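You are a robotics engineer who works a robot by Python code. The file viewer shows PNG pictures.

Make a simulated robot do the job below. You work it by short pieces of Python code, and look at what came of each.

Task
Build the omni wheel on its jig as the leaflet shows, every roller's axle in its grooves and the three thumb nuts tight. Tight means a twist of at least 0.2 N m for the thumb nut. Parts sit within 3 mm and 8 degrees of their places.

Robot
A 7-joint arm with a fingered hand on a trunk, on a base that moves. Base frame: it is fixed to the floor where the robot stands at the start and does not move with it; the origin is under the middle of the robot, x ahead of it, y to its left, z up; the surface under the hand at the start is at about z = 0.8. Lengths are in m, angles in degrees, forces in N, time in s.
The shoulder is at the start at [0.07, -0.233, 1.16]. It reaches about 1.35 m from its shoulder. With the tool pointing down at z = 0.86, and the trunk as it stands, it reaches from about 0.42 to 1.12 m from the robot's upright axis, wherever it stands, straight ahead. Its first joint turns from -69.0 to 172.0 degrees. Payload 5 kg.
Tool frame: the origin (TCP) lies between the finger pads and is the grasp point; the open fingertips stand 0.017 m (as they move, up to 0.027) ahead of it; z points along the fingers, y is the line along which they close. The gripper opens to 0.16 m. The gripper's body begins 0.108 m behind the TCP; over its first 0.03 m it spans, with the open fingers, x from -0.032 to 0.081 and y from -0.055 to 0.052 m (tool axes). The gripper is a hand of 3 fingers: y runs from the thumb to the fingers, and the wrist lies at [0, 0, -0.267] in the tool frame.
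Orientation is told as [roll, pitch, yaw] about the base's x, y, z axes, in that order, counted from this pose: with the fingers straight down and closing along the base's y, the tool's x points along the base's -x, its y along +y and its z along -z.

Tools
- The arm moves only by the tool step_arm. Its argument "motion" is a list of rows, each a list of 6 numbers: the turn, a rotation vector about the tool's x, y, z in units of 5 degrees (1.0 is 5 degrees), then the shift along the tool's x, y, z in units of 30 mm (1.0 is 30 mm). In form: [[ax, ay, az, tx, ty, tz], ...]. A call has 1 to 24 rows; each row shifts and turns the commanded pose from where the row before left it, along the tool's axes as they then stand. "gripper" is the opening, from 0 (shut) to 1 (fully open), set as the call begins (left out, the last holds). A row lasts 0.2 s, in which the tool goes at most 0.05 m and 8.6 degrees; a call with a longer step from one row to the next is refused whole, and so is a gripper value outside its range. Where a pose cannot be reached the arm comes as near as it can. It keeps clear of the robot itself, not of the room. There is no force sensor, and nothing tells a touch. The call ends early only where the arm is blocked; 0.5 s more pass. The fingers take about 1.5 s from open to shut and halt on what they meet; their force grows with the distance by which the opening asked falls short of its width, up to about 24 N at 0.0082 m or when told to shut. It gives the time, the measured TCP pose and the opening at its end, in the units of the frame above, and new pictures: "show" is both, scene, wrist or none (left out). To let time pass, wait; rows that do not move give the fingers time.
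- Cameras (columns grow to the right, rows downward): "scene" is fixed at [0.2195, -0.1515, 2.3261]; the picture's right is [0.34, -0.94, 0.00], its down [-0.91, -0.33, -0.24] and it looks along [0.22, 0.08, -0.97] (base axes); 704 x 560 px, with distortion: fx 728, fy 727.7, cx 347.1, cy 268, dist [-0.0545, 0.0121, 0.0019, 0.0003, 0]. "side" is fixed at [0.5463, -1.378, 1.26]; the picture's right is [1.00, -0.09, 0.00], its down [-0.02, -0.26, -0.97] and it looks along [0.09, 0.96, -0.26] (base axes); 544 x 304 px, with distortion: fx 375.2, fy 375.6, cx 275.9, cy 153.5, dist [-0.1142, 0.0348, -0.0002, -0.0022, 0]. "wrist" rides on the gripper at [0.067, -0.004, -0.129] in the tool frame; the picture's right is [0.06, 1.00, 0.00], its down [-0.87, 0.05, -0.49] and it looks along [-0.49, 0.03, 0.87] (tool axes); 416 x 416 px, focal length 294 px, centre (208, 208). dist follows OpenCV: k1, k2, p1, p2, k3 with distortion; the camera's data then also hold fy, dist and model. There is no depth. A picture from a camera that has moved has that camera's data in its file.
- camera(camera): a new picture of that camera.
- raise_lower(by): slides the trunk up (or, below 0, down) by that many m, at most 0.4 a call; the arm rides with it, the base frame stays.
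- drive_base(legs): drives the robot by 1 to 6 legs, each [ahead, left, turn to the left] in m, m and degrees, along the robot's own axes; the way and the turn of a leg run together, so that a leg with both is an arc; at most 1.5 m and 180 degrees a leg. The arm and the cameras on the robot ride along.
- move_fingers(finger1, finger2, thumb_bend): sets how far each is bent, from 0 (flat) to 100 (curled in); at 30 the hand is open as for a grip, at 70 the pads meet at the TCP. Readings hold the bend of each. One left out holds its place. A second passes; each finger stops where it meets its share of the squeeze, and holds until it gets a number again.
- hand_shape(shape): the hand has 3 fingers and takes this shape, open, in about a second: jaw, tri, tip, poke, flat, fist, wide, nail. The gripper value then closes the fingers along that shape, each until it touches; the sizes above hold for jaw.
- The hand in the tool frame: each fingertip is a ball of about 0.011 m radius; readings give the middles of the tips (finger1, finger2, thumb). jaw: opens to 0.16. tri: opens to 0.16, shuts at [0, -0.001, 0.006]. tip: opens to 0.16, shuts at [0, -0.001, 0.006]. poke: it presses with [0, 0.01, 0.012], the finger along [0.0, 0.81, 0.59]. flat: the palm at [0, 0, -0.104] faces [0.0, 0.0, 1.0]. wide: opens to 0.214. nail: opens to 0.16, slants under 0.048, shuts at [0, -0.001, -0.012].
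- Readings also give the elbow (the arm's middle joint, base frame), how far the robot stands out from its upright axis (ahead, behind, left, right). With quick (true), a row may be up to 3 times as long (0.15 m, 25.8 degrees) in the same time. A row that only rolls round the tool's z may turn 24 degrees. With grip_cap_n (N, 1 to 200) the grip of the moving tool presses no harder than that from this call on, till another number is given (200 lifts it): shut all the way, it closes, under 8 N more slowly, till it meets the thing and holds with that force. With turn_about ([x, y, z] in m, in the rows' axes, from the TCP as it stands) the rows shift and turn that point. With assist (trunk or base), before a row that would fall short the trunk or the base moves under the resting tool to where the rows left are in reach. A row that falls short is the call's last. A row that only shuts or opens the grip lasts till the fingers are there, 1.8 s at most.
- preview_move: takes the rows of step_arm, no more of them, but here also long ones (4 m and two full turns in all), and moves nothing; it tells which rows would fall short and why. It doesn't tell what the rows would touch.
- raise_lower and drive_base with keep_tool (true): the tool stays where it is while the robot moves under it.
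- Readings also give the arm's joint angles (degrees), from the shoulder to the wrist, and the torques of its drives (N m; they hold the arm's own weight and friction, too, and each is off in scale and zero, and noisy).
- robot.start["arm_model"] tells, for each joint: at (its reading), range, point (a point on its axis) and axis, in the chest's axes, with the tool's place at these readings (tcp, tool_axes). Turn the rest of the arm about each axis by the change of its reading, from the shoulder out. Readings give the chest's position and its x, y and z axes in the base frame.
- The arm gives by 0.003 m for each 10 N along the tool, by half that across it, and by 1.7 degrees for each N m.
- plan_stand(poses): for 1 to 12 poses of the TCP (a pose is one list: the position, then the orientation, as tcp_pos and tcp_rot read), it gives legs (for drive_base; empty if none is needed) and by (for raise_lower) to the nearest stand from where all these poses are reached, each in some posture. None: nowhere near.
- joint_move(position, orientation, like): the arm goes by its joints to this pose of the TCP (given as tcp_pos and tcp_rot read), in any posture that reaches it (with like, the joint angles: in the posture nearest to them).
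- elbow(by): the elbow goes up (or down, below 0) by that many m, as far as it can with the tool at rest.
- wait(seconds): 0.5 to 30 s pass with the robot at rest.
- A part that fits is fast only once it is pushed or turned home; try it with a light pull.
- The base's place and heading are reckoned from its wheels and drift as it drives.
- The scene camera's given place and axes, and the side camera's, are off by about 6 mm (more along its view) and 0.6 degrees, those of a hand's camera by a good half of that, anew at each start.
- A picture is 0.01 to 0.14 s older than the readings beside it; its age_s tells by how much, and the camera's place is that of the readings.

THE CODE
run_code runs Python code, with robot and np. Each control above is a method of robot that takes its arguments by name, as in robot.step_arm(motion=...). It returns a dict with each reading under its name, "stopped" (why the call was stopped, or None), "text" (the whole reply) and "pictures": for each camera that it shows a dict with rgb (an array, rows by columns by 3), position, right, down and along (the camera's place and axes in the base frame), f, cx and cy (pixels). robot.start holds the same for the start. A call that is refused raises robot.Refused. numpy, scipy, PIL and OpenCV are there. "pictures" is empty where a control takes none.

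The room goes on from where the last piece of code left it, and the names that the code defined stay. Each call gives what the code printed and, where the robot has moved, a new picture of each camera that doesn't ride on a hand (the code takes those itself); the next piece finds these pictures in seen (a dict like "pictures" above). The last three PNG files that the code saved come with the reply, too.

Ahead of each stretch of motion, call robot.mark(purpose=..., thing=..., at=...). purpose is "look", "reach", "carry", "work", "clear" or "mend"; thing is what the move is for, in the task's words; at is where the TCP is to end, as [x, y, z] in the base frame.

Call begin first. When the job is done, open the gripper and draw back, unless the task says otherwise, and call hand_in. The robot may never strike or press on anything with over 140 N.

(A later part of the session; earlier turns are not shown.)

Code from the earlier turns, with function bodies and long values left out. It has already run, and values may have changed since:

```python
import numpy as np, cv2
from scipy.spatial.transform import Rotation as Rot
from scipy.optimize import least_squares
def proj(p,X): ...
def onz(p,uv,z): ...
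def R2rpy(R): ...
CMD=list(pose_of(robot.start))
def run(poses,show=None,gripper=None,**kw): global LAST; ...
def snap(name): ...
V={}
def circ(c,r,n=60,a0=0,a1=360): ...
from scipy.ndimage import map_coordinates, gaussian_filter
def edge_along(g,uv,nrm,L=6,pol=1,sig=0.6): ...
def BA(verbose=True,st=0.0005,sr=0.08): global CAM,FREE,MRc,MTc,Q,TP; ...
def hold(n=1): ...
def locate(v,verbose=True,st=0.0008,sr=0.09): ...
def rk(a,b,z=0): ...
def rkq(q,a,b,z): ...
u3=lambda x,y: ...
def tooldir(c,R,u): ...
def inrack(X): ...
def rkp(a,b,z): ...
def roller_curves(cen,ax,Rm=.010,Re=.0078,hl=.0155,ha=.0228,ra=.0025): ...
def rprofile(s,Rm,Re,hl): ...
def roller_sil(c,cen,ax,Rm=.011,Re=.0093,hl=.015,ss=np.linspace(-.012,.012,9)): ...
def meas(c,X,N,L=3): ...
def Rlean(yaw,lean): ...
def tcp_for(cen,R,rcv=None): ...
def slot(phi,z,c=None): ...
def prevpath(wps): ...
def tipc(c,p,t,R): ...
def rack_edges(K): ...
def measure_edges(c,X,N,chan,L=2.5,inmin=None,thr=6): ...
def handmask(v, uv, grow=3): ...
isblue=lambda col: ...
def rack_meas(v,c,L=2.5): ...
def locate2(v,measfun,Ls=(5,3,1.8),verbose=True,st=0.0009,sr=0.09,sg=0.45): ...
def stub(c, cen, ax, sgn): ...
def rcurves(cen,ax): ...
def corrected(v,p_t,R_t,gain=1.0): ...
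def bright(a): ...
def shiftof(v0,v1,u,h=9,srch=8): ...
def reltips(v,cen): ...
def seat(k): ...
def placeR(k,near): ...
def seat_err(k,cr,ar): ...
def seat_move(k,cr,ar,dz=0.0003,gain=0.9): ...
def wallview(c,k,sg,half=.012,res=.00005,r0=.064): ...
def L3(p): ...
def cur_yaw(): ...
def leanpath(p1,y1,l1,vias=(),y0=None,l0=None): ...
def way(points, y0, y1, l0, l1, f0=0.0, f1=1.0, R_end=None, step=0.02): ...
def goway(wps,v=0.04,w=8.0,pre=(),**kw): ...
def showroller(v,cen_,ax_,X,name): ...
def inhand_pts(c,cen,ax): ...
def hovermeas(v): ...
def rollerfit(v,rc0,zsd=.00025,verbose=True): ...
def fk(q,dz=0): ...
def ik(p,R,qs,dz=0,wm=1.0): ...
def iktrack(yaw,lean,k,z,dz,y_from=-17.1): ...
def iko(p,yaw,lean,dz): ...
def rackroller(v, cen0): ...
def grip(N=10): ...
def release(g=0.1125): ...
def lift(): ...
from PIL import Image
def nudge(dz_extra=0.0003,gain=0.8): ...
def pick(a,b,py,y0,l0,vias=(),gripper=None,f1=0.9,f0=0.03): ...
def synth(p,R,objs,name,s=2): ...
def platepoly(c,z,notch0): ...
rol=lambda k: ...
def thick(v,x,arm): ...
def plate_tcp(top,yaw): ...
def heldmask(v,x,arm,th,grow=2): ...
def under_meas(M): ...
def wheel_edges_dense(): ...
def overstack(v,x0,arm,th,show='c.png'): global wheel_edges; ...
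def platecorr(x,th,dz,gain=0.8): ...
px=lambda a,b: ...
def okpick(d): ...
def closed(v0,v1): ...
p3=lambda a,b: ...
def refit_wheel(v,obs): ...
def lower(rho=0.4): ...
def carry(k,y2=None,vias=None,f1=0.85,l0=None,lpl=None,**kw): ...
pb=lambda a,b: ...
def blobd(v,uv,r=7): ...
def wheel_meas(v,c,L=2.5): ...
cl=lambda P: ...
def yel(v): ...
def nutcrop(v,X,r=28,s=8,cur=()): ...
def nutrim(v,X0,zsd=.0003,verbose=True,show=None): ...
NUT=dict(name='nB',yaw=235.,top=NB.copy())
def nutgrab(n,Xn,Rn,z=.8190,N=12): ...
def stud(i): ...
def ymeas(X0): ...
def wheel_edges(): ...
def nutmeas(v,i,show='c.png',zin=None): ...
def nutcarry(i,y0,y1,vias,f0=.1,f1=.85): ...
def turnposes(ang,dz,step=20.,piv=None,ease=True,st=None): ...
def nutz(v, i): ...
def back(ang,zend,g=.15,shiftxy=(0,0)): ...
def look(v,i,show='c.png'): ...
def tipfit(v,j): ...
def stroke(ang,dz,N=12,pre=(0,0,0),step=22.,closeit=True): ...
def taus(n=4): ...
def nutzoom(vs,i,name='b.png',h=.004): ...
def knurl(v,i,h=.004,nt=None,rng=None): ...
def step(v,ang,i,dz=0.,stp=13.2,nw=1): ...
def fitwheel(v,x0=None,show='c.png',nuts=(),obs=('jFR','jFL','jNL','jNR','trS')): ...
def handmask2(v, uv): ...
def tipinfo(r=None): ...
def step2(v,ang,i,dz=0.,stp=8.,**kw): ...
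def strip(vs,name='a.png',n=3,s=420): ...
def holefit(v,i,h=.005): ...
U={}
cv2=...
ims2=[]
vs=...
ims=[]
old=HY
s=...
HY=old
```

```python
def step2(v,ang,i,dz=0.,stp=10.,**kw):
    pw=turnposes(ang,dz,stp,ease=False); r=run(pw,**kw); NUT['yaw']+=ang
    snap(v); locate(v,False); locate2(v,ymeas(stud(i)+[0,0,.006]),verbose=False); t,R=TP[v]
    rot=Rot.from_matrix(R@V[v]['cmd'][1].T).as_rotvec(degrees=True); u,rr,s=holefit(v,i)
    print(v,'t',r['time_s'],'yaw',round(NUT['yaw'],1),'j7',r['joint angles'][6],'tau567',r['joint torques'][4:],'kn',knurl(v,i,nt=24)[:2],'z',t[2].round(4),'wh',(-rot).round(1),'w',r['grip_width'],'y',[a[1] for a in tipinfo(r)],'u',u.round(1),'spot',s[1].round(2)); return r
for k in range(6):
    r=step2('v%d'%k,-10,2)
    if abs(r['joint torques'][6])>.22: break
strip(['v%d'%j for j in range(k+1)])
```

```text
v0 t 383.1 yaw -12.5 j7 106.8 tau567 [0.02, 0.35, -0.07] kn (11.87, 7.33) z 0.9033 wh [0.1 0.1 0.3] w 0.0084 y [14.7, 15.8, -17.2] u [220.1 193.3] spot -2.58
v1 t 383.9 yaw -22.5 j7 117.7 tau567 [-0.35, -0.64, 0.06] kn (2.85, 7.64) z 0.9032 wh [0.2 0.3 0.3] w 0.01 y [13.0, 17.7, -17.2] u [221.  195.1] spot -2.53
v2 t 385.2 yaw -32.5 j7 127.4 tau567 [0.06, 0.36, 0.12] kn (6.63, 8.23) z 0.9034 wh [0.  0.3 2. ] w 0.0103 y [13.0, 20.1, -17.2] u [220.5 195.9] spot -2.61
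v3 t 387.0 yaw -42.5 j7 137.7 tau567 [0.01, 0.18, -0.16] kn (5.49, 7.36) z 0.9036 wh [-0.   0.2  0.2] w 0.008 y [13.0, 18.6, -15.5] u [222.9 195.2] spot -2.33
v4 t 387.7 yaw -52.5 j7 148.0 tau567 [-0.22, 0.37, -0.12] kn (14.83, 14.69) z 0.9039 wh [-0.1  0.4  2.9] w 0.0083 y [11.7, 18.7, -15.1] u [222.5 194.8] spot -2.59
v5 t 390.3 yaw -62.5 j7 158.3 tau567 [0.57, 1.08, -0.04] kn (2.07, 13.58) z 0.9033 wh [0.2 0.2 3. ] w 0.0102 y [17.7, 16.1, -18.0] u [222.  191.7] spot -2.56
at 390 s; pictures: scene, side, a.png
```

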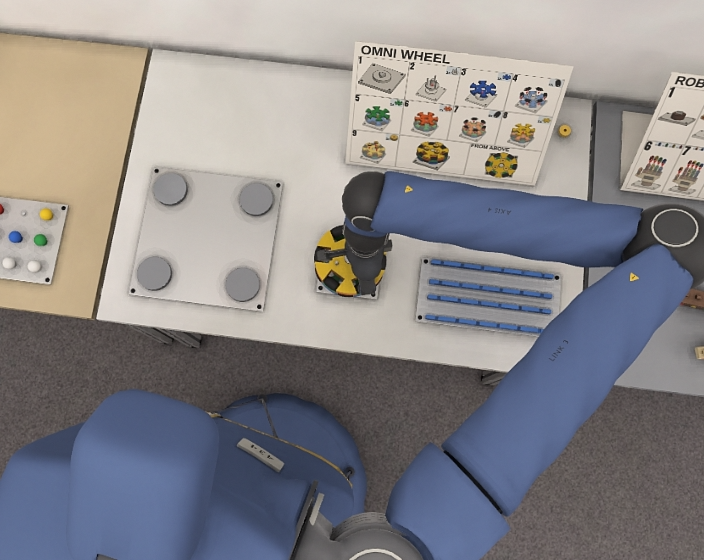

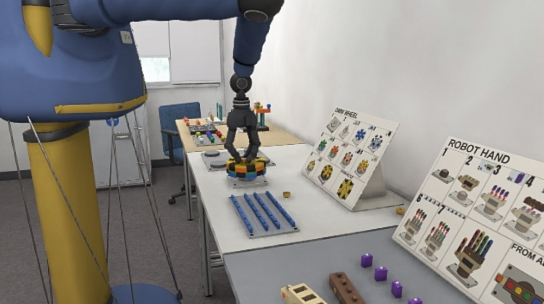

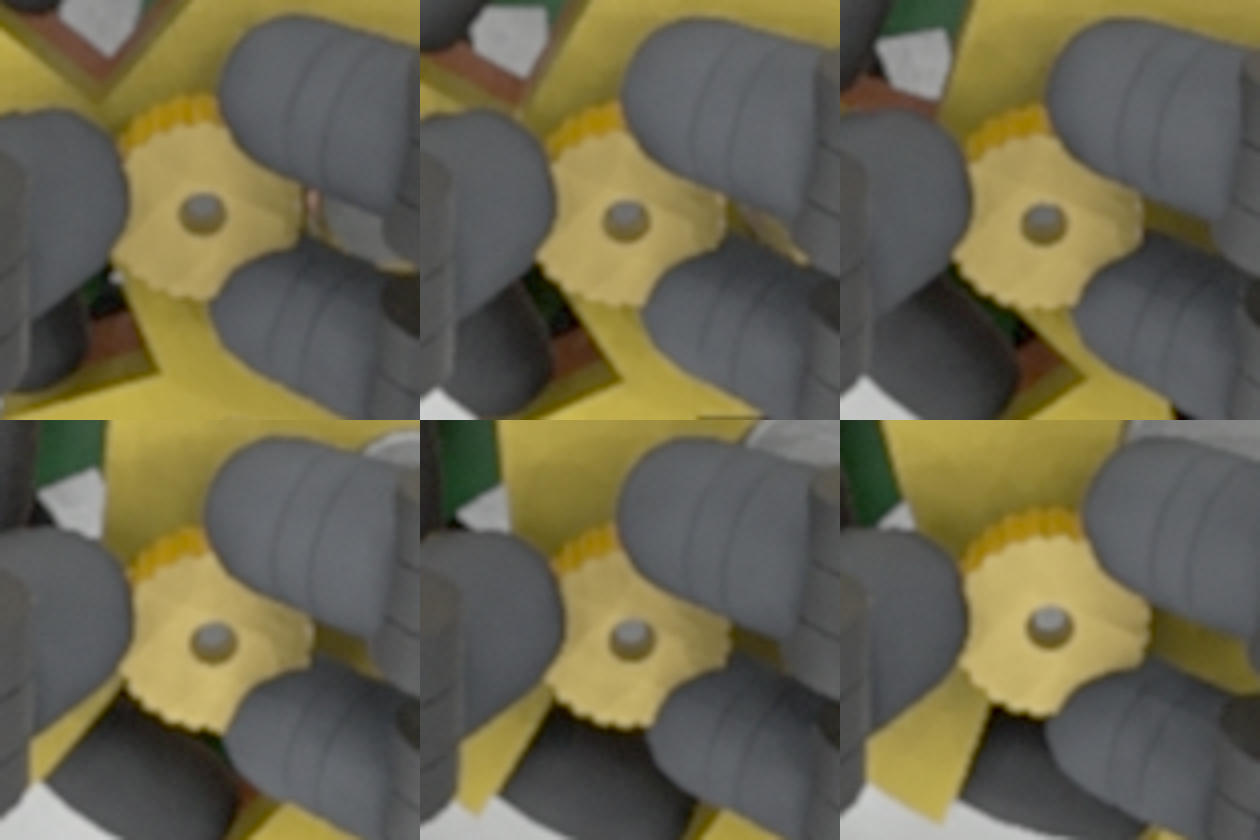

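```python
def obs(v,i,r):
    snap(v); locate(v,False); locate2(v,ymeas(stud(i)+[0,0,.006]),verbose=False); t,R=TP[v]
    rot=Rot.from_matrix(R@V[v]['cmd'][1].T).as_rotvec(degrees=True); u,rr,s=holefit(v,i)
    print(v,'t',r['time_s'],'yaw',round(NUT['yaw'],1),'tau',r['joint torques'][:1],r['joint torques'][4:],'kn',knurl(v,i,nt=24)[:2],'z',t[2].round(4),r['tcp_pos'][2],'wh',(-rot).round(1),'w',r['grip_width'],'y',[a[1] for a in tipinfo(r)],'u',u.round(1),'spot',s[1].round(2))
for k in range(4): obs('u%d'%k,2,robot.wait(seconds=.5))
strip(['u%d'%j for j in range(4)],n=4)
Image.fromarray(bright(V['u3']['rgb'])).resize((1040,1040),Image.BICUBIC).save('b.png')
```

```text
u0 t 391.0 yaw -62.5 tau [27.49] [0.38, 0.74, -0.04] kn (0.41, 12.59) z 0.9031 0.9017 wh [0.1 0.2 2.1] w 0.0099 y [15.6, 16.1, -17.2] u [221.9 191.6] spot -2.64
u1 t 391.6 yaw -62.5 tau [28.02] [0.26, 0.5, 0.07] kn (14.1, 13.19) z 0.9028 0.9015 wh [0.1 0.2 1.7] w 0.0097 y [15.0, 16.3, -16.4] u [222.5 192.7] spot -2.57
u2 t 393.6 yaw -62.5 tau [29.17] [0.08, 0.17, 0.04] kn (0.19, 12.78) z 0.9034 0.9032 wh [0.1 0.2 1.2] w 0.0101 y [16.5, 16.0, -18.3] u [221.6 191.4] spot -2.41
u3 t 394.1 yaw -62.5 tau [26.52] [0.56, 0.6, 0.05] kn (0.39, 14.41) z 0.9028 0.9011 wh [0.1 0.2 1.2] w 0.0096 y [15.5, 14.6, -16.2] u [221.6 191.5] spot -2.34
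at 394 s; pictures: scene, side, a.png, b.png
```

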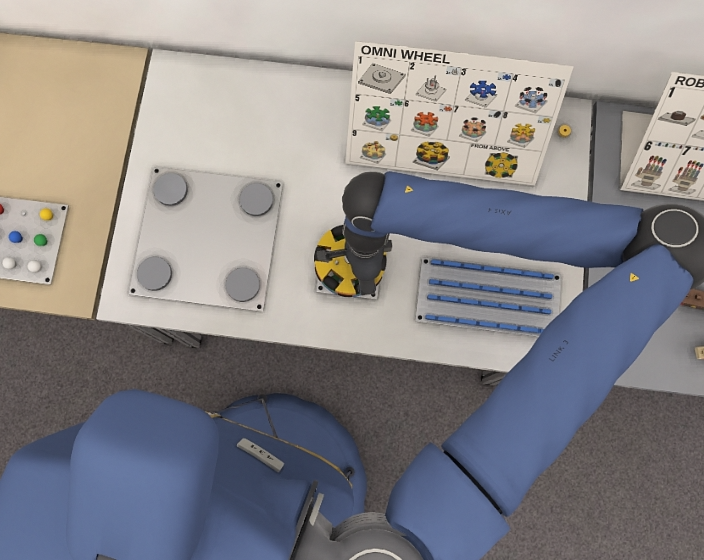

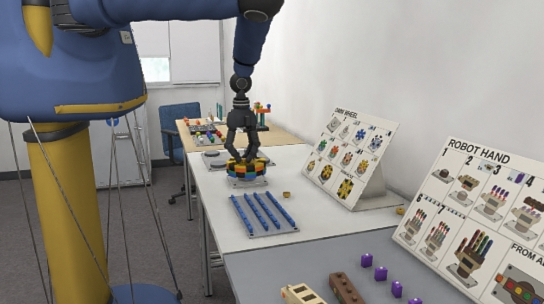

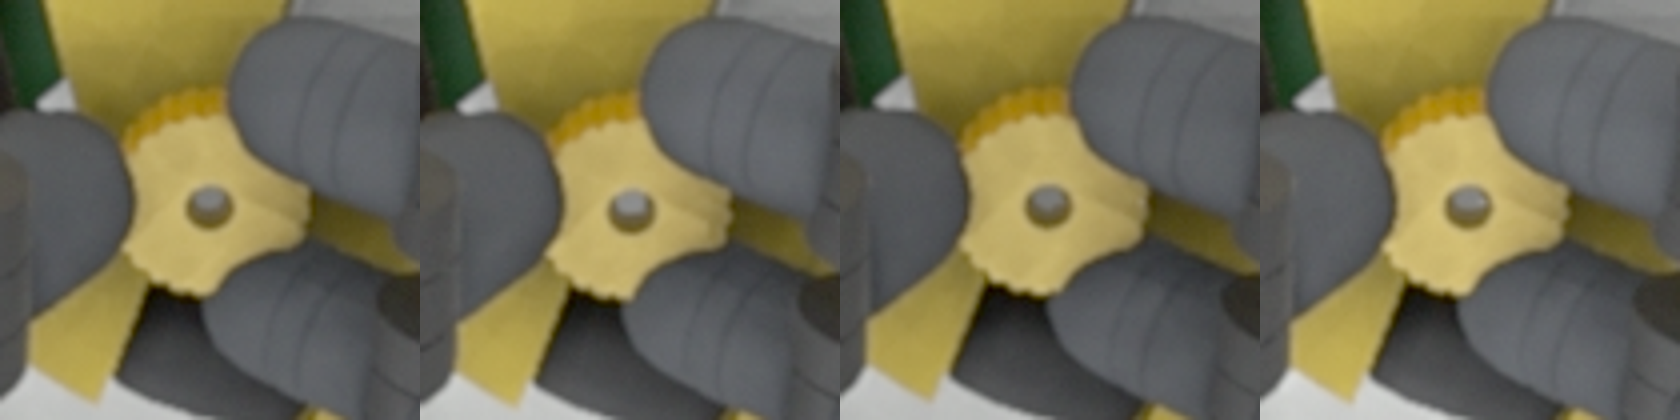

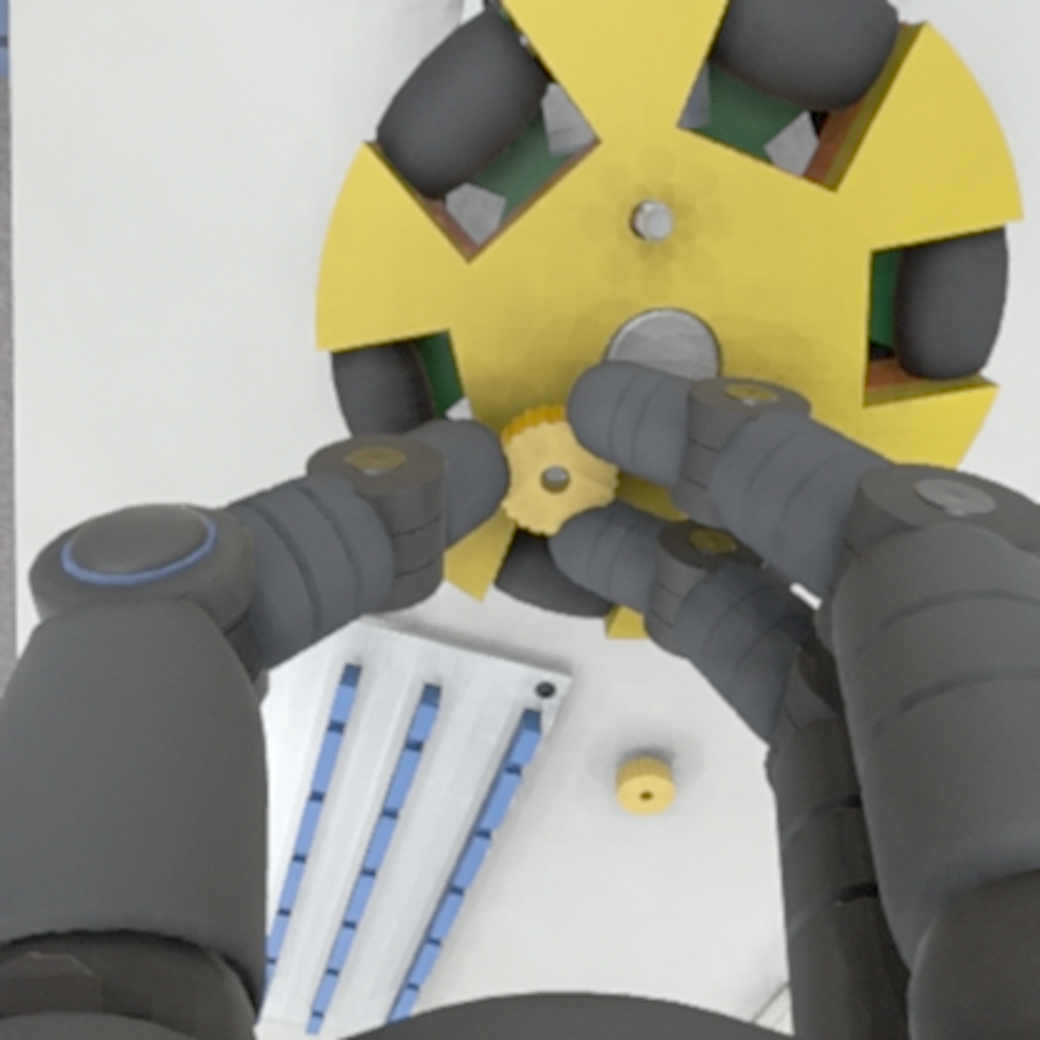

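```python
robot.mark(purpose='work',thing='thumb nut',at=L3(CMD[0]))
r=run(hold(2),gripper=.18)
for k in range(4): obs('t%d'%k,2,r); r=robot.wait(seconds=.5) if k<3 else r
strip(['t%d'%j for j in range(4)],n=4)
```

```text
t0 t 395.6 yaw -62.5 tau [29.12] [0.19, 0.32, 0.04] kn (0.18, 17.83) z 0.9021 0.9013 wh [-0.   0.2  1. ] w 0.0287 y [25.6, 25.5, -26.6] u [221.8 192.4] spot -2.5
t1 t 399.4 yaw -62.5 tau [28.83] [0.09, 0.31, -0.01] kn (0.29, 18.18) z 0.9021 0.9013 wh [-0.   0.2  0.8] w 0.0287 y [25.6, 25.5, -26.6] u [221.5 192.4] spot -2.43
t2 t 403.0 yaw -62.5 tau [29.15] [0.28, 0.34, 0.06] kn (0.24, 16.37) z 0.9021 0.9013 wh [-0.   0.2  0.8] w 0.0287 y [25.6, 25.5, -26.6] u [221.6 192.4] spot -2.45
t3 t 406.8 yaw -62.5 tau [28.81] [0.2, 0.38, 0.08] kn (0.28, 17.83) z 0.9021 0.9013 wh [-0.   0.2  0.7] w 0.0287 y [25.6, 25.5, -26.6] u [221.6 192.4] spot -2.48
at 407 s; pictures: scene, side, a.png
```

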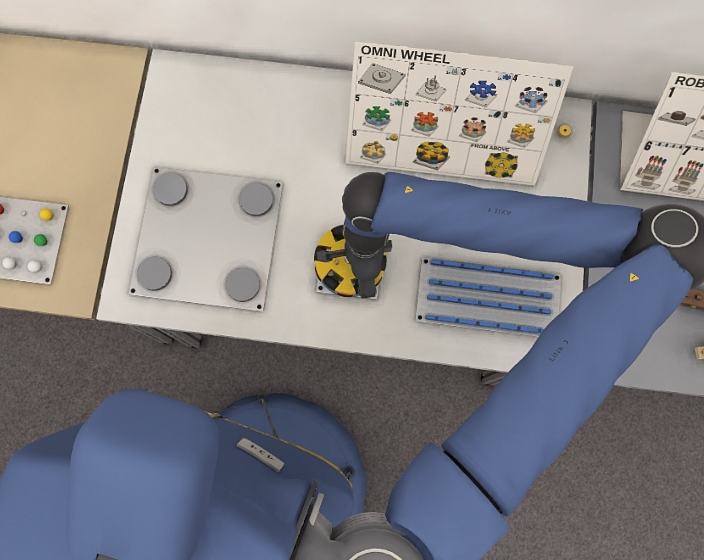

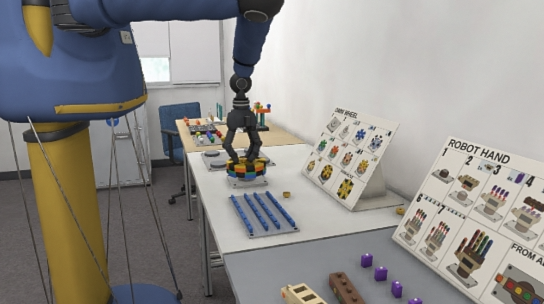

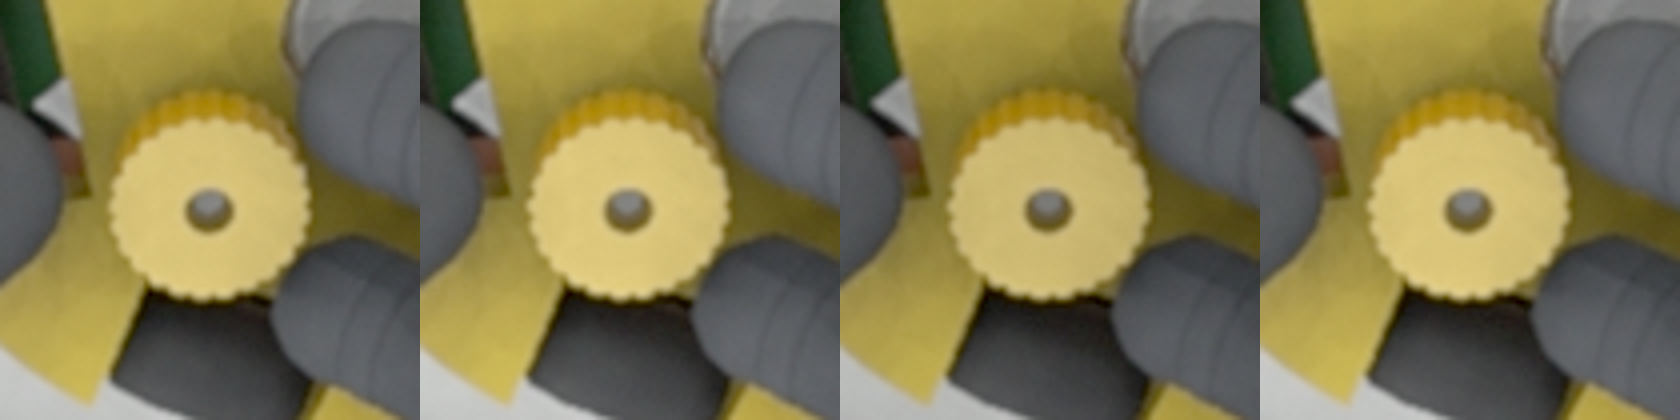

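```python
for v in ['nBb','nBc','nBd','nBg','nBh','nBi','nBj','nBk','nBl','nBm','nBn','nBo','nBp','nBq','nBr','nBs','nBt','nBu','nBv','nBw','nBx','z2','z3','x5','u3','t0']:
    print(v,'w',V[v]['grip_width'],'z',TP[v][0][2].round(4),'read',V[v]['tcp_pos'][2],'cmd',V[v]['cmd'][0][2].round(4),(np.array(V[v]['fingertips'])*1000).round(1).tolist())
def zoom(v,box,s,gam=.55):
    a=(255*(V[v]['rgb']/255.)**gam).astype(np.uint8); return cv2.resize(a[box[1]:box[3],box[0]:box[2]],None,fx=s,fy=s,interpolation=cv2.INTER_CUBIC)
b=(180,135,290,245)
Image.fromarray(np.vstack([np.hstack([zoom(v,b,5) for v in r_]) for r_ in (('t0','nBi','nBk'),('z3','nBq','nBr'))])).save('a.png')
```

```text
nBb w 0.0358 z 0.8192 read 0.8187 cmd 0.8186 [[15.4, 28.1, 5.8], [-14.9, 28.7, 5.8], [0.4, -31.2, 4.8]]
nBc w 0.0144 z 0.8189 read 0.8183 cmd 0.8186 [[15.1, 16.0, 5.8], [-14.8, 16.2, 5.9], [0.0, -18.6, 4.3]]
nBd w 0.0143 z 0.9173 read 0.9163 cmd 0.9169 [[15.1, 16.0, 5.8], [-14.6, 17.3, 7.2], [0.0, -18.6, 4.3]]
nBg w 0.0124 z 0.9065 read 0.9053 cmd 0.906 [[14.9, 15.1, 5.8], [-15.5, 16.0, 6.0], [0.0, -19.7, 4.6]]
nBh w 0.0125 z 0.9061 read 0.9051 cmd 0.9038 [[14.8, 14.9, 4.4], [-15.5, 16.0, 6.0], [0.0, -19.7, 4.6]]
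nBi w 0.0141 z 0.904 read 0.9025 cmd 0.9026 [[14.8, 14.9, 4.4], [-15.5, 16.0, 6.0], [0.3, -18.8, 4.0]]
nBj w 0.0251 z 0.9026 read 0.9014 cmd 0.9033 [[14.7, 22.2, 6.0], [-15.4, 23.3, 6.3], [-0.1, -23.5, 5.5]]
nBk w 0.0106 z 0.902 read 0.9007 cmd 0.9027 [[15.2, 10.4, 3.0], [-16.0, 11.6, 5.4], [0.0, -15.1, 3.7]]
nBl w 0.0271 z 0.9032 read 0.9025 cmd 0.9037 [[15.3, 23.7, 6.3], [-14.8, 23.6, 5.9], [-0.2, -26.3, 5.1]]
nBm w 0.0129 z 0.9021 read 0.9011 cmd 0.9029 [[14.7, 13.1, 4.8], [-14.8, 14.0, 6.1], [-0.1, -16.5, 4.4]]
nBn w 0.0276 z 0.9042 read 0.9029 cmd 0.9037 [[14.7, 23.7, 5.9], [-14.7, 23.9, 6.0], [-0.1, -25.9, 4.6]]
nBo w 0.0116 z 0.9023 read 0.9008 cmd 0.9026 [[15.3, 12.4, 4.3], [-15.8, 11.6, 4.6], [0.7, -16.1, 3.5]]
nBp w 0.0285 z 0.9027 read 0.9023 cmd 0.9028 [[15.2, 24.2, 6.5], [-14.9, 23.6, 5.8], [-0.4, -26.4, 4.2]]
nBq w 0.0104 z 0.9026 read 0.9017 cmd 0.9023 [[14.7, 11.8, 5.1], [-14.0, 13.1, 5.0], [0.2, -14.6, 3.2]]
nBr w 0.0083 z 0.9023 read 0.9024 cmd 0.9022 [[14.1, 8.0, 3.7], [-14.0, 13.1, 5.0], [-0.2, -13.2, 3.0]]
nBs w 0.0269 z 0.9045 read 0.9036 cmd 0.9032 [[15.0, 24.1, 5.6], [-15.3, 24.0, 6.5], [-0.3, -25.1, 5.2]]
nBt w 0.0273 z 0.9026 read 0.9008 cmd 0.8992 [[15.0, 24.1, 5.6], [-15.3, 24.0, 6.5], [-0.3, -25.1, 5.2]]
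nBu w 0.0142 z 0.9033 read 0.9013 cmd 0.8992 [[15.0, 18.1, 7.3], [-15.4, 18.3, 6.5], [-0.1, -18.9, 4.8]]
nBv w 0.0068 z 0.9024 read 0.901 cmd 0.9004 [[15.1, 10.9, 5.2], [-15.5, 13.0, 5.9], [0.3, -14.5, 4.4]]
nBw w 0.0077 z 0.9023 read 0.9012 cmd 0.9004 [[15.9, 11.1, 5.5], [-15.5, 13.0, 5.9], [0.1, -15.7, 4.4]]
nBx w 0.006 z 0.9031 read 0.9017 cmd 0.9009 [[14.4, 3.6, 0.8], [-15.2, 13.8, 6.7], [-0.5, -14.1, 3.3]]
z2 w 0.0286 z 0.9019 read 0.9028 cmd 0.9012 [[14.8, 25.1, 5.9], [-14.2, 25.8, 6.0], [0.9, -26.3, 4.9]]
z3 w 0.011 z 0.9021 read 0.9018 cmd 0.9012 [[15.2, 12.4, 5.1], [-14.8, 14.0, 5.4], [0.0, -16.3, 4.1]]
x5 w 0.0073 z 0.9034 read 0.9022 cmd 0.9012 [[15.5, 11.7, 6.0], [-15.5, 14.3, 6.1], [-0.2, -15.5, 4.2]]
u3 w 0.0102 z 0.9028 read 0.9017 cmd 0.9012 [[15.3, 17.7, 7.5], [-14.9, 16.1, 6.7], [-0.3, -18.0, 5.3]]
t0 w 0.0287 z 0.9021 read 0.9013 cmd 0.9012 [[14.5, 25.6, 6.8], [-15.3, 25.5, 5.9], [0.0, -26.6, 5.6]]
at 407 s; pictures: a.png
```

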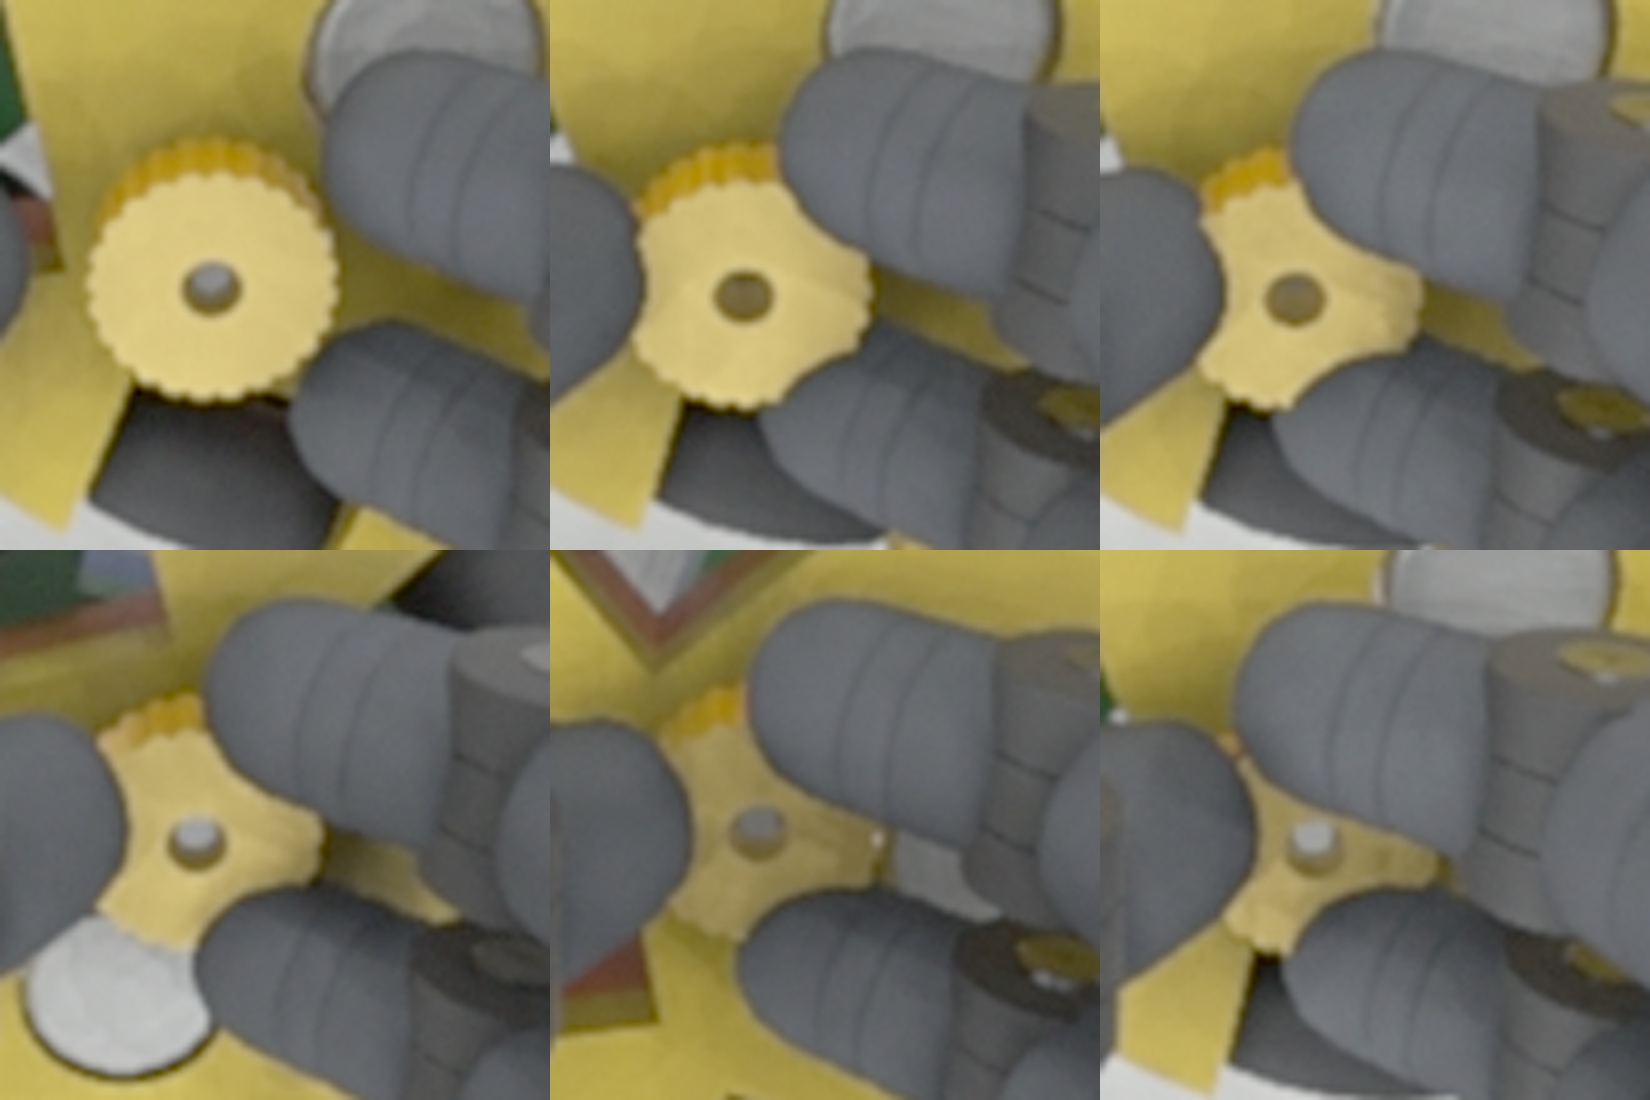

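```python
print([(k,V[k]['grip_width']) for k in V][:70])
print(robot.start['text'][:1500])
ks=list(V)[:12]
Image.fromarray(np.vstack([np.hstack([bright(V[k]['rgb']) for k in ks[j:j+4]]) for j in (0,4,8)])).save('a.png')
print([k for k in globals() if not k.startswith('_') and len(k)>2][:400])
```

```text
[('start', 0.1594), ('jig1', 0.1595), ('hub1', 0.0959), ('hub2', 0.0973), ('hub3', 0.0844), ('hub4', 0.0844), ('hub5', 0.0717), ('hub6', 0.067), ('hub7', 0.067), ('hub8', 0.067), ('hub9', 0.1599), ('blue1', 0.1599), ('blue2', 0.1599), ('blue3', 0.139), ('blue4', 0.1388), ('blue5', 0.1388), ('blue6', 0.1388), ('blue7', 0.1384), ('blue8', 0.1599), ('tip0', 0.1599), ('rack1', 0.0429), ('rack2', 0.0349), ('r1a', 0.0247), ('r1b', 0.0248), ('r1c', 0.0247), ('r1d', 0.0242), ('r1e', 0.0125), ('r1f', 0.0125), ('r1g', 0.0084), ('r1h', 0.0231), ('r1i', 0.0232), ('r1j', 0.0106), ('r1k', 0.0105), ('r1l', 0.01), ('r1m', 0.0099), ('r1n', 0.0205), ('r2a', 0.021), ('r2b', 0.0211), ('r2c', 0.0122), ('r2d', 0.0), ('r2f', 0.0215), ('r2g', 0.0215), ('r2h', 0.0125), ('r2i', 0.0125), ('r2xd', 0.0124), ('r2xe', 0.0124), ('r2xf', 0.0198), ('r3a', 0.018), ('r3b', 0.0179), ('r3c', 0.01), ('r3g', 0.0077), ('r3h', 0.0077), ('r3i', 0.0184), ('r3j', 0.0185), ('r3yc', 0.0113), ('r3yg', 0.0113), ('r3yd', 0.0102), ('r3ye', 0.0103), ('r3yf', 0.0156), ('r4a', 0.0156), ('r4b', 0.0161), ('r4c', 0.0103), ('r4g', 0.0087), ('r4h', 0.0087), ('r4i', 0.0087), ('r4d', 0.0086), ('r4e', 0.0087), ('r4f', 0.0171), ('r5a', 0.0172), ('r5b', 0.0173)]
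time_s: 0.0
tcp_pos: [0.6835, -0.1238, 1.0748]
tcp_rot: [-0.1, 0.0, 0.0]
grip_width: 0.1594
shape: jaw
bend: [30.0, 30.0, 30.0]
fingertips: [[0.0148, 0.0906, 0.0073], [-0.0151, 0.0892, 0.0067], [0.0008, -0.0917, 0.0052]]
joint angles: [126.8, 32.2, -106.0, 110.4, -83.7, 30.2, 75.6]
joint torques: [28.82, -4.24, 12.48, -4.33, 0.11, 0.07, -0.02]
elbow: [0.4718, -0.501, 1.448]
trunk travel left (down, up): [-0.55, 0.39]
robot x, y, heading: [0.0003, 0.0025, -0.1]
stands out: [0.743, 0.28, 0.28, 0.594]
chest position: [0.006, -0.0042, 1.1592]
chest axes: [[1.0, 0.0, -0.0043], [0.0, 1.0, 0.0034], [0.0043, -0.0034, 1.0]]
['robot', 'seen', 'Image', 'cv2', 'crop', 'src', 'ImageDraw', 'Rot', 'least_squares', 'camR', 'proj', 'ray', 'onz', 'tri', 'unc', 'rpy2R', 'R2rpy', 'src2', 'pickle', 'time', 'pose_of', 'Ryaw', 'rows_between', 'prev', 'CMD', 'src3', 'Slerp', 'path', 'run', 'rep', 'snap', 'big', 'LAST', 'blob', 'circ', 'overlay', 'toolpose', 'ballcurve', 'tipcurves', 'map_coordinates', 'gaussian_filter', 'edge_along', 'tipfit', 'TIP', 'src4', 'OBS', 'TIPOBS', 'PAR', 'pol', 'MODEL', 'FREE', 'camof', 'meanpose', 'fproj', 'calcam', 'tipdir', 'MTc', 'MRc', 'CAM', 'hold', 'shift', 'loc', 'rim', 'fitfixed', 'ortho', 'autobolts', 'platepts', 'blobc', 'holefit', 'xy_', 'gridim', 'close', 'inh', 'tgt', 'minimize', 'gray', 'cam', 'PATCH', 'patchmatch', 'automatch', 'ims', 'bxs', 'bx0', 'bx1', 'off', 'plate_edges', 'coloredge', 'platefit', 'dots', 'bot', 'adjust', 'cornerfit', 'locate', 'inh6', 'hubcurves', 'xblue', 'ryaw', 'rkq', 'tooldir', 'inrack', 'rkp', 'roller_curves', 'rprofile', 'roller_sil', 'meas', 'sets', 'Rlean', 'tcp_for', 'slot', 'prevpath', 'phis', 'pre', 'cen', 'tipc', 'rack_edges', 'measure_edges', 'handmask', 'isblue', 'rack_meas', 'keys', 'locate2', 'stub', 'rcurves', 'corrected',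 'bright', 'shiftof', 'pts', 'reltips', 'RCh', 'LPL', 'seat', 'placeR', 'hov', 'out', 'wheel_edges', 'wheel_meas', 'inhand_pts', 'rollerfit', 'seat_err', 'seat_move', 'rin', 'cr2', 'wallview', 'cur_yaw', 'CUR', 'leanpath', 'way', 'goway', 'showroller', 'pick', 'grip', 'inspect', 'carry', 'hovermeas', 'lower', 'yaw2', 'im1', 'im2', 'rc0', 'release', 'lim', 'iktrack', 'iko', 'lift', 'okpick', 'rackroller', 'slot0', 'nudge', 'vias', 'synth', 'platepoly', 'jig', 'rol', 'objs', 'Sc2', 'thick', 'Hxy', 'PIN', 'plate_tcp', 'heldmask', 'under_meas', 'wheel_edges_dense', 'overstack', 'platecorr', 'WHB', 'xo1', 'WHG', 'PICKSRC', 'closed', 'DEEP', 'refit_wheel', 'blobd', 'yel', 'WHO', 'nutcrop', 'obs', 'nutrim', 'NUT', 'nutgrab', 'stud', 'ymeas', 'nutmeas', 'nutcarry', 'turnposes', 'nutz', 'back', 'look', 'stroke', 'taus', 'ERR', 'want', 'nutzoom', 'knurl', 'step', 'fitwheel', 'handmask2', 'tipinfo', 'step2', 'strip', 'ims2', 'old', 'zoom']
at 407 s; pictures: a.png
```

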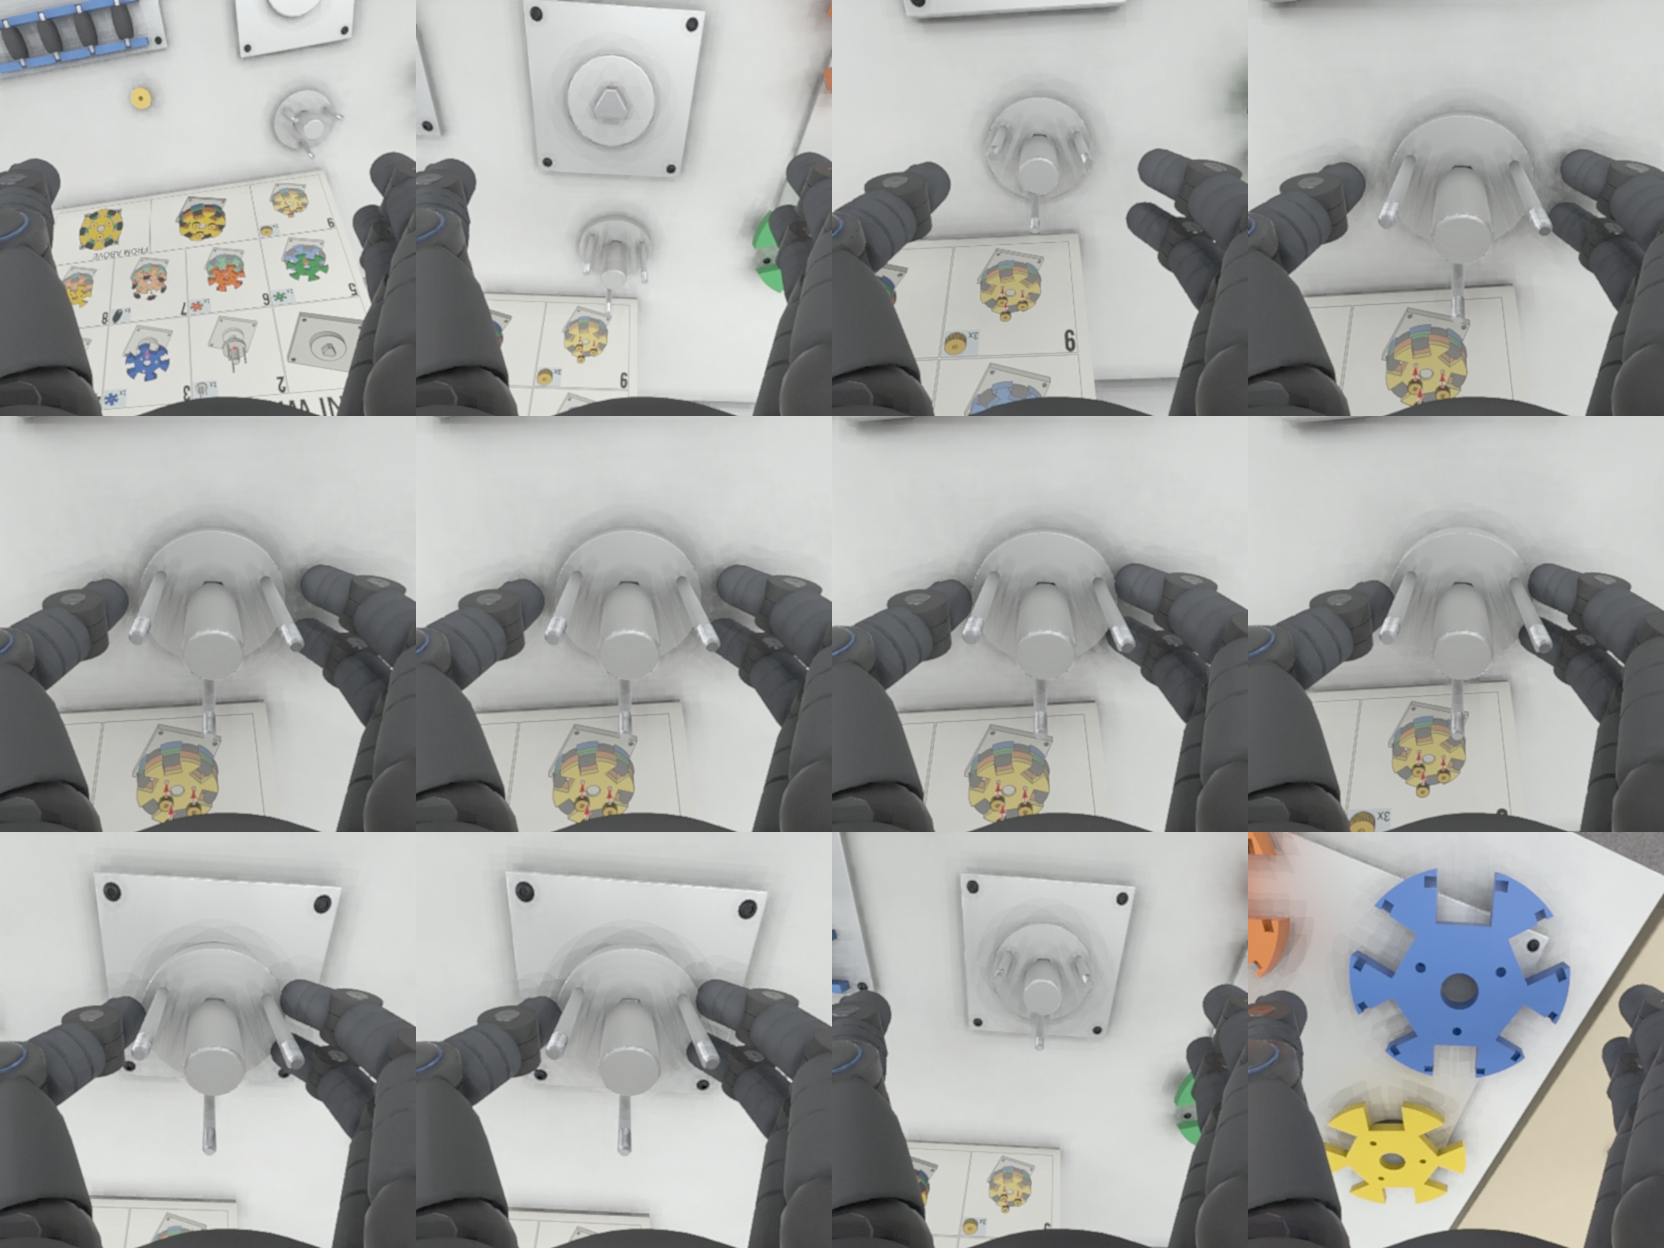

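```python
def unwrap(v,i,a0,a1,frame='tool',r0=.0095,r1=.0185,h=.0045):
    c=CAM[v]; u=holefit(v,i)[0]; X=np.ravel(onz(c,np.array([u]),stud(i)[2]+h)); t,R=TP[v]
    A=np.radians(np.arange(a0,a1,.25)); rr=np.linspace(r1,r0,56)
    D=(np.c_[np.cos(A),np.sin(A),0*A]@R.T) if frame=='tool' else np.c_[np.cos(-A),np.sin(-A),0*A]
    P=(X+rr[:,None,None]*D[None]).reshape(-1,3); q=proj(c,P).T[::-1]; a=bright(V[v]['rgb']).astype(float)
    im=np.stack([map_coordinates(a[:,:,k],q,order=3) for k in range(3)],-1).reshape(len(rr),len(A),3)
    im=np.clip((im-60)*1.5,0,255).astype(np.uint8).copy(); cv2.putText(im,v,(2,14),0,.5,(255,0,0),1); return im
vs=['z2','z3','y0','y1','y2','x0','x5','w0','w1','w2','w3','v0','v1','v2','v3','v4','v5','u3','t0']
im=np.vstack([unwrap(v,2,-90,270) for v in vs])
for a in range(0,360,15): im[::4,a*4]=(255,0,0)
Image.fromarray(im).save('a.png')
```

```text
at 407 s; pictures: a.png
```

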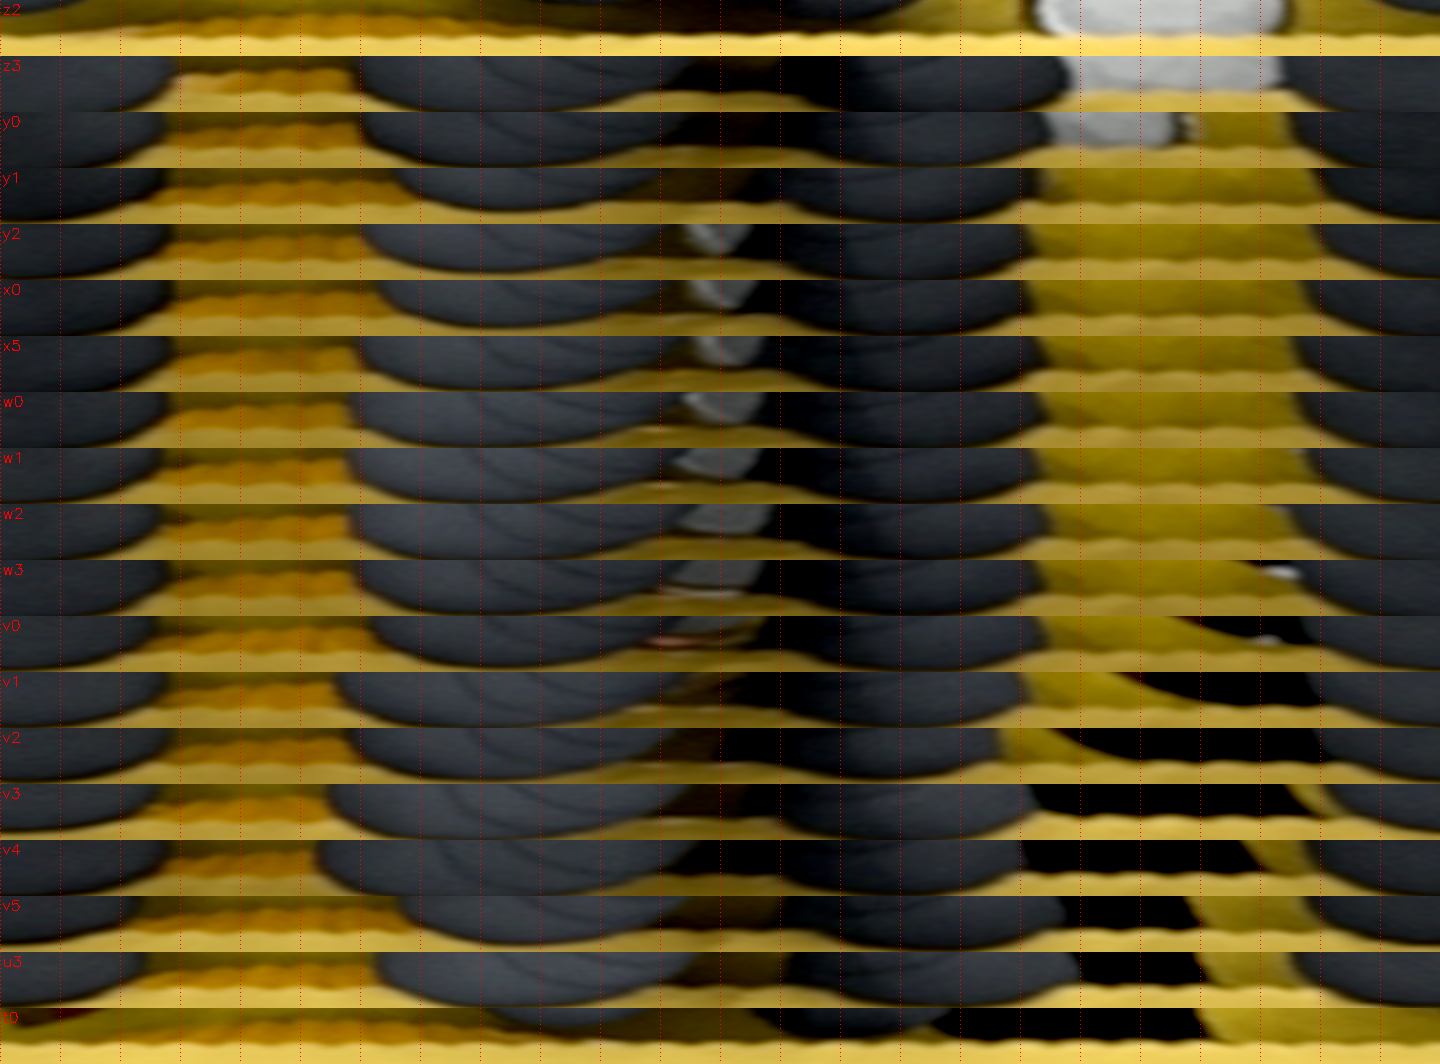

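```python
def kn2(v,i,arcs=((-42,-8),(178,226)),h=.0045):
    c=CAM[v]; u=holefit(v,i)[0]; X=np.ravel(onz(c,np.array([u]),stud(i)[2]+h)); t,R=TP[v]; a=V[v]['rgb'].astype(float); out=[]
    for a0,a1 in arcs:
        A=np.radians(np.arange(a0,a1,.5)); rr=np.linspace(.0112,.0143,16); D=np.c_[np.cos(A),np.sin(A),0*A]@R.T
        q=proj(c,(X+rr[:,None,None]*D[None]).reshape(-1,3)).T[::-1]
        im=np.stack([map_coordinates(a[:,:,k],q,order=3) for k in range(3)],-1).reshape(len(rr),len(A),3)
        i_,o_=im[:2].mean(0),im[-2:].mean(0); d=i_-o_; f=((im-o_)*d).sum(2)/(d*d).sum(1); e=f.mean(0)*3.1
        x=(A-A.mean()); B=np.c_[np.ones_like(x),x,x*x,np.cos(24*A),np.sin(24*A)]; k=np.linalg.lstsq(B,e,rcond=None)[0]
        out+=[round(float(np.degrees(np.arctan2(k[4],k[3]))/24%15),1),round(float(np.hypot(k[3],k[4])),2)]
    return out
for v in ['nBs','nBt','nBu','nBv','nBw']+vs:
    HY=14.5 if v.startswith('nB') else 10.2
    y=R2rpy(TP[v][1])[2]; k=kn2(v,2); print(v,'yaw rel wheel',round(y,1),'tool phase',k,'wheel-frame phase',round((k[0]-y)%15,1),round((k[2]-y)%15,1))
HY=10.2
im=np.vstack([np.hstack([unwrap(v,2,-50,0,r0=.0105,r1=.016),unwrap(v,2,170,235,r0=.0105,r1=.016)]) for v in vs]); Image.fromarray(im).resize((im.shape[1]*2,im.shape[0])).save('a.png')
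```

```text
nBs yaw rel wheel -104.0 tool phase [14.2, 0.24, 14.4, 0.3] wheel-frame phase 13.2 13.4
nBt yaw rel wheel -104.1 tool phase [14.7, 0.24, 15.0, 0.28] wheel-frame phase 13.8 14.1
nBu yaw rel wheel -103.6 tool phase [10.9, 0.26, 10.7, 0.25] wheel-frame phase 9.5 9.3
nBv yaw rel wheel -111.1 tool phase [12.8, 0.25, 13.0, 0.25] wheel-frame phase 3.9 4.1
nBw yaw rel wheel -118.2 tool phase [11.8, 0.29, 11.8, 0.23] wheel-frame phase 10.0 10.0
z2 yaw rel wheel 83.4 tool phase [14.4, 0.24, 14.3, 0.12] wheel-frame phase 6.0 5.9
z3 yaw rel wheel 83.2 tool phase [4.7, 0.34, 6.5, 0.06] wheel-frame phase 11.5 13.3
y0 yaw rel wheel 61.4 tool phase [11.4, 0.26, 12.2, 0.22] wheel-frame phase 10.0 10.8
y1 yaw rel wheel 36.9 tool phase [1.4, 0.24, 0.9, 0.24] wheel-frame phase 9.5 9.0
y2 yaw rel wheel 14.8 tool phase [2.2, 0.25, 1.9, 0.26] wheel-frame phase 2.4 2.1
x0 yaw rel wheel 14.9 tool phase [10.1, 0.2, 10.6, 0.33] wheel-frame phase 10.2 10.7
x5 yaw rel wheel 16.2 tool phase [10.6, 0.24, 10.5, 0.37] wheel-frame phase 9.4 9.3
w0 yaw rel wheel 12.3 tool phase [6.9, 0.21, 6.9, 0.31] wheel-frame phase 9.6 9.6
w1 yaw rel wheel 6.5 tool phase [8.2, 0.3, 8.7, 0.31] wheel-frame phase 1.7 2.2
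w2 yaw rel wheel 1.9 tool phase [7.9, 0.21, 8.3, 0.33] wheel-frame phase 6.0 6.4
w3 yaw rel wheel -3.0 tool phase [9.4, 0.26, 9.4, 0.4] wheel-frame phase 12.4 12.4
v0 yaw rel wheel -12.7 tool phase [12.5, 0.3, 12.1, 0.37] wheel-frame phase 10.2 9.8
v1 yaw rel wheel -22.8 tool phase [3.5, 0.25, 3.3, 0.22] wheel-frame phase 11.3 11.1
v2 yaw rel wheel -34.5 tool phase [7.6, 0.25, 6.9, 0.26] wheel-frame phase 12.1 11.4
v3 yaw rel wheel -42.6 tool phase [8.5, 0.31, 7.9, 0.23] wheel-frame phase 6.1 5.5
v4 yaw rel wheel -55.4 tool phase [0.3, 0.27, 14.6, 0.23] wheel-frame phase 10.7 10.0
v5 yaw rel wheel -65.4 tool phase [2.6, 0.21, 1.8, 0.24] wheel-frame phase 8.0 7.2
u3 yaw rel wheel -63.6 tool phase [0.1, 0.28, 14.6, 0.28] wheel-frame phase 3.7 3.2
t0 yaw rel wheel -63.5 tool phase [0.0, 0.26, 14.8, 0.32] wheel-frame phase 3.5 3.3
at 407 s; pictures: a.png
```

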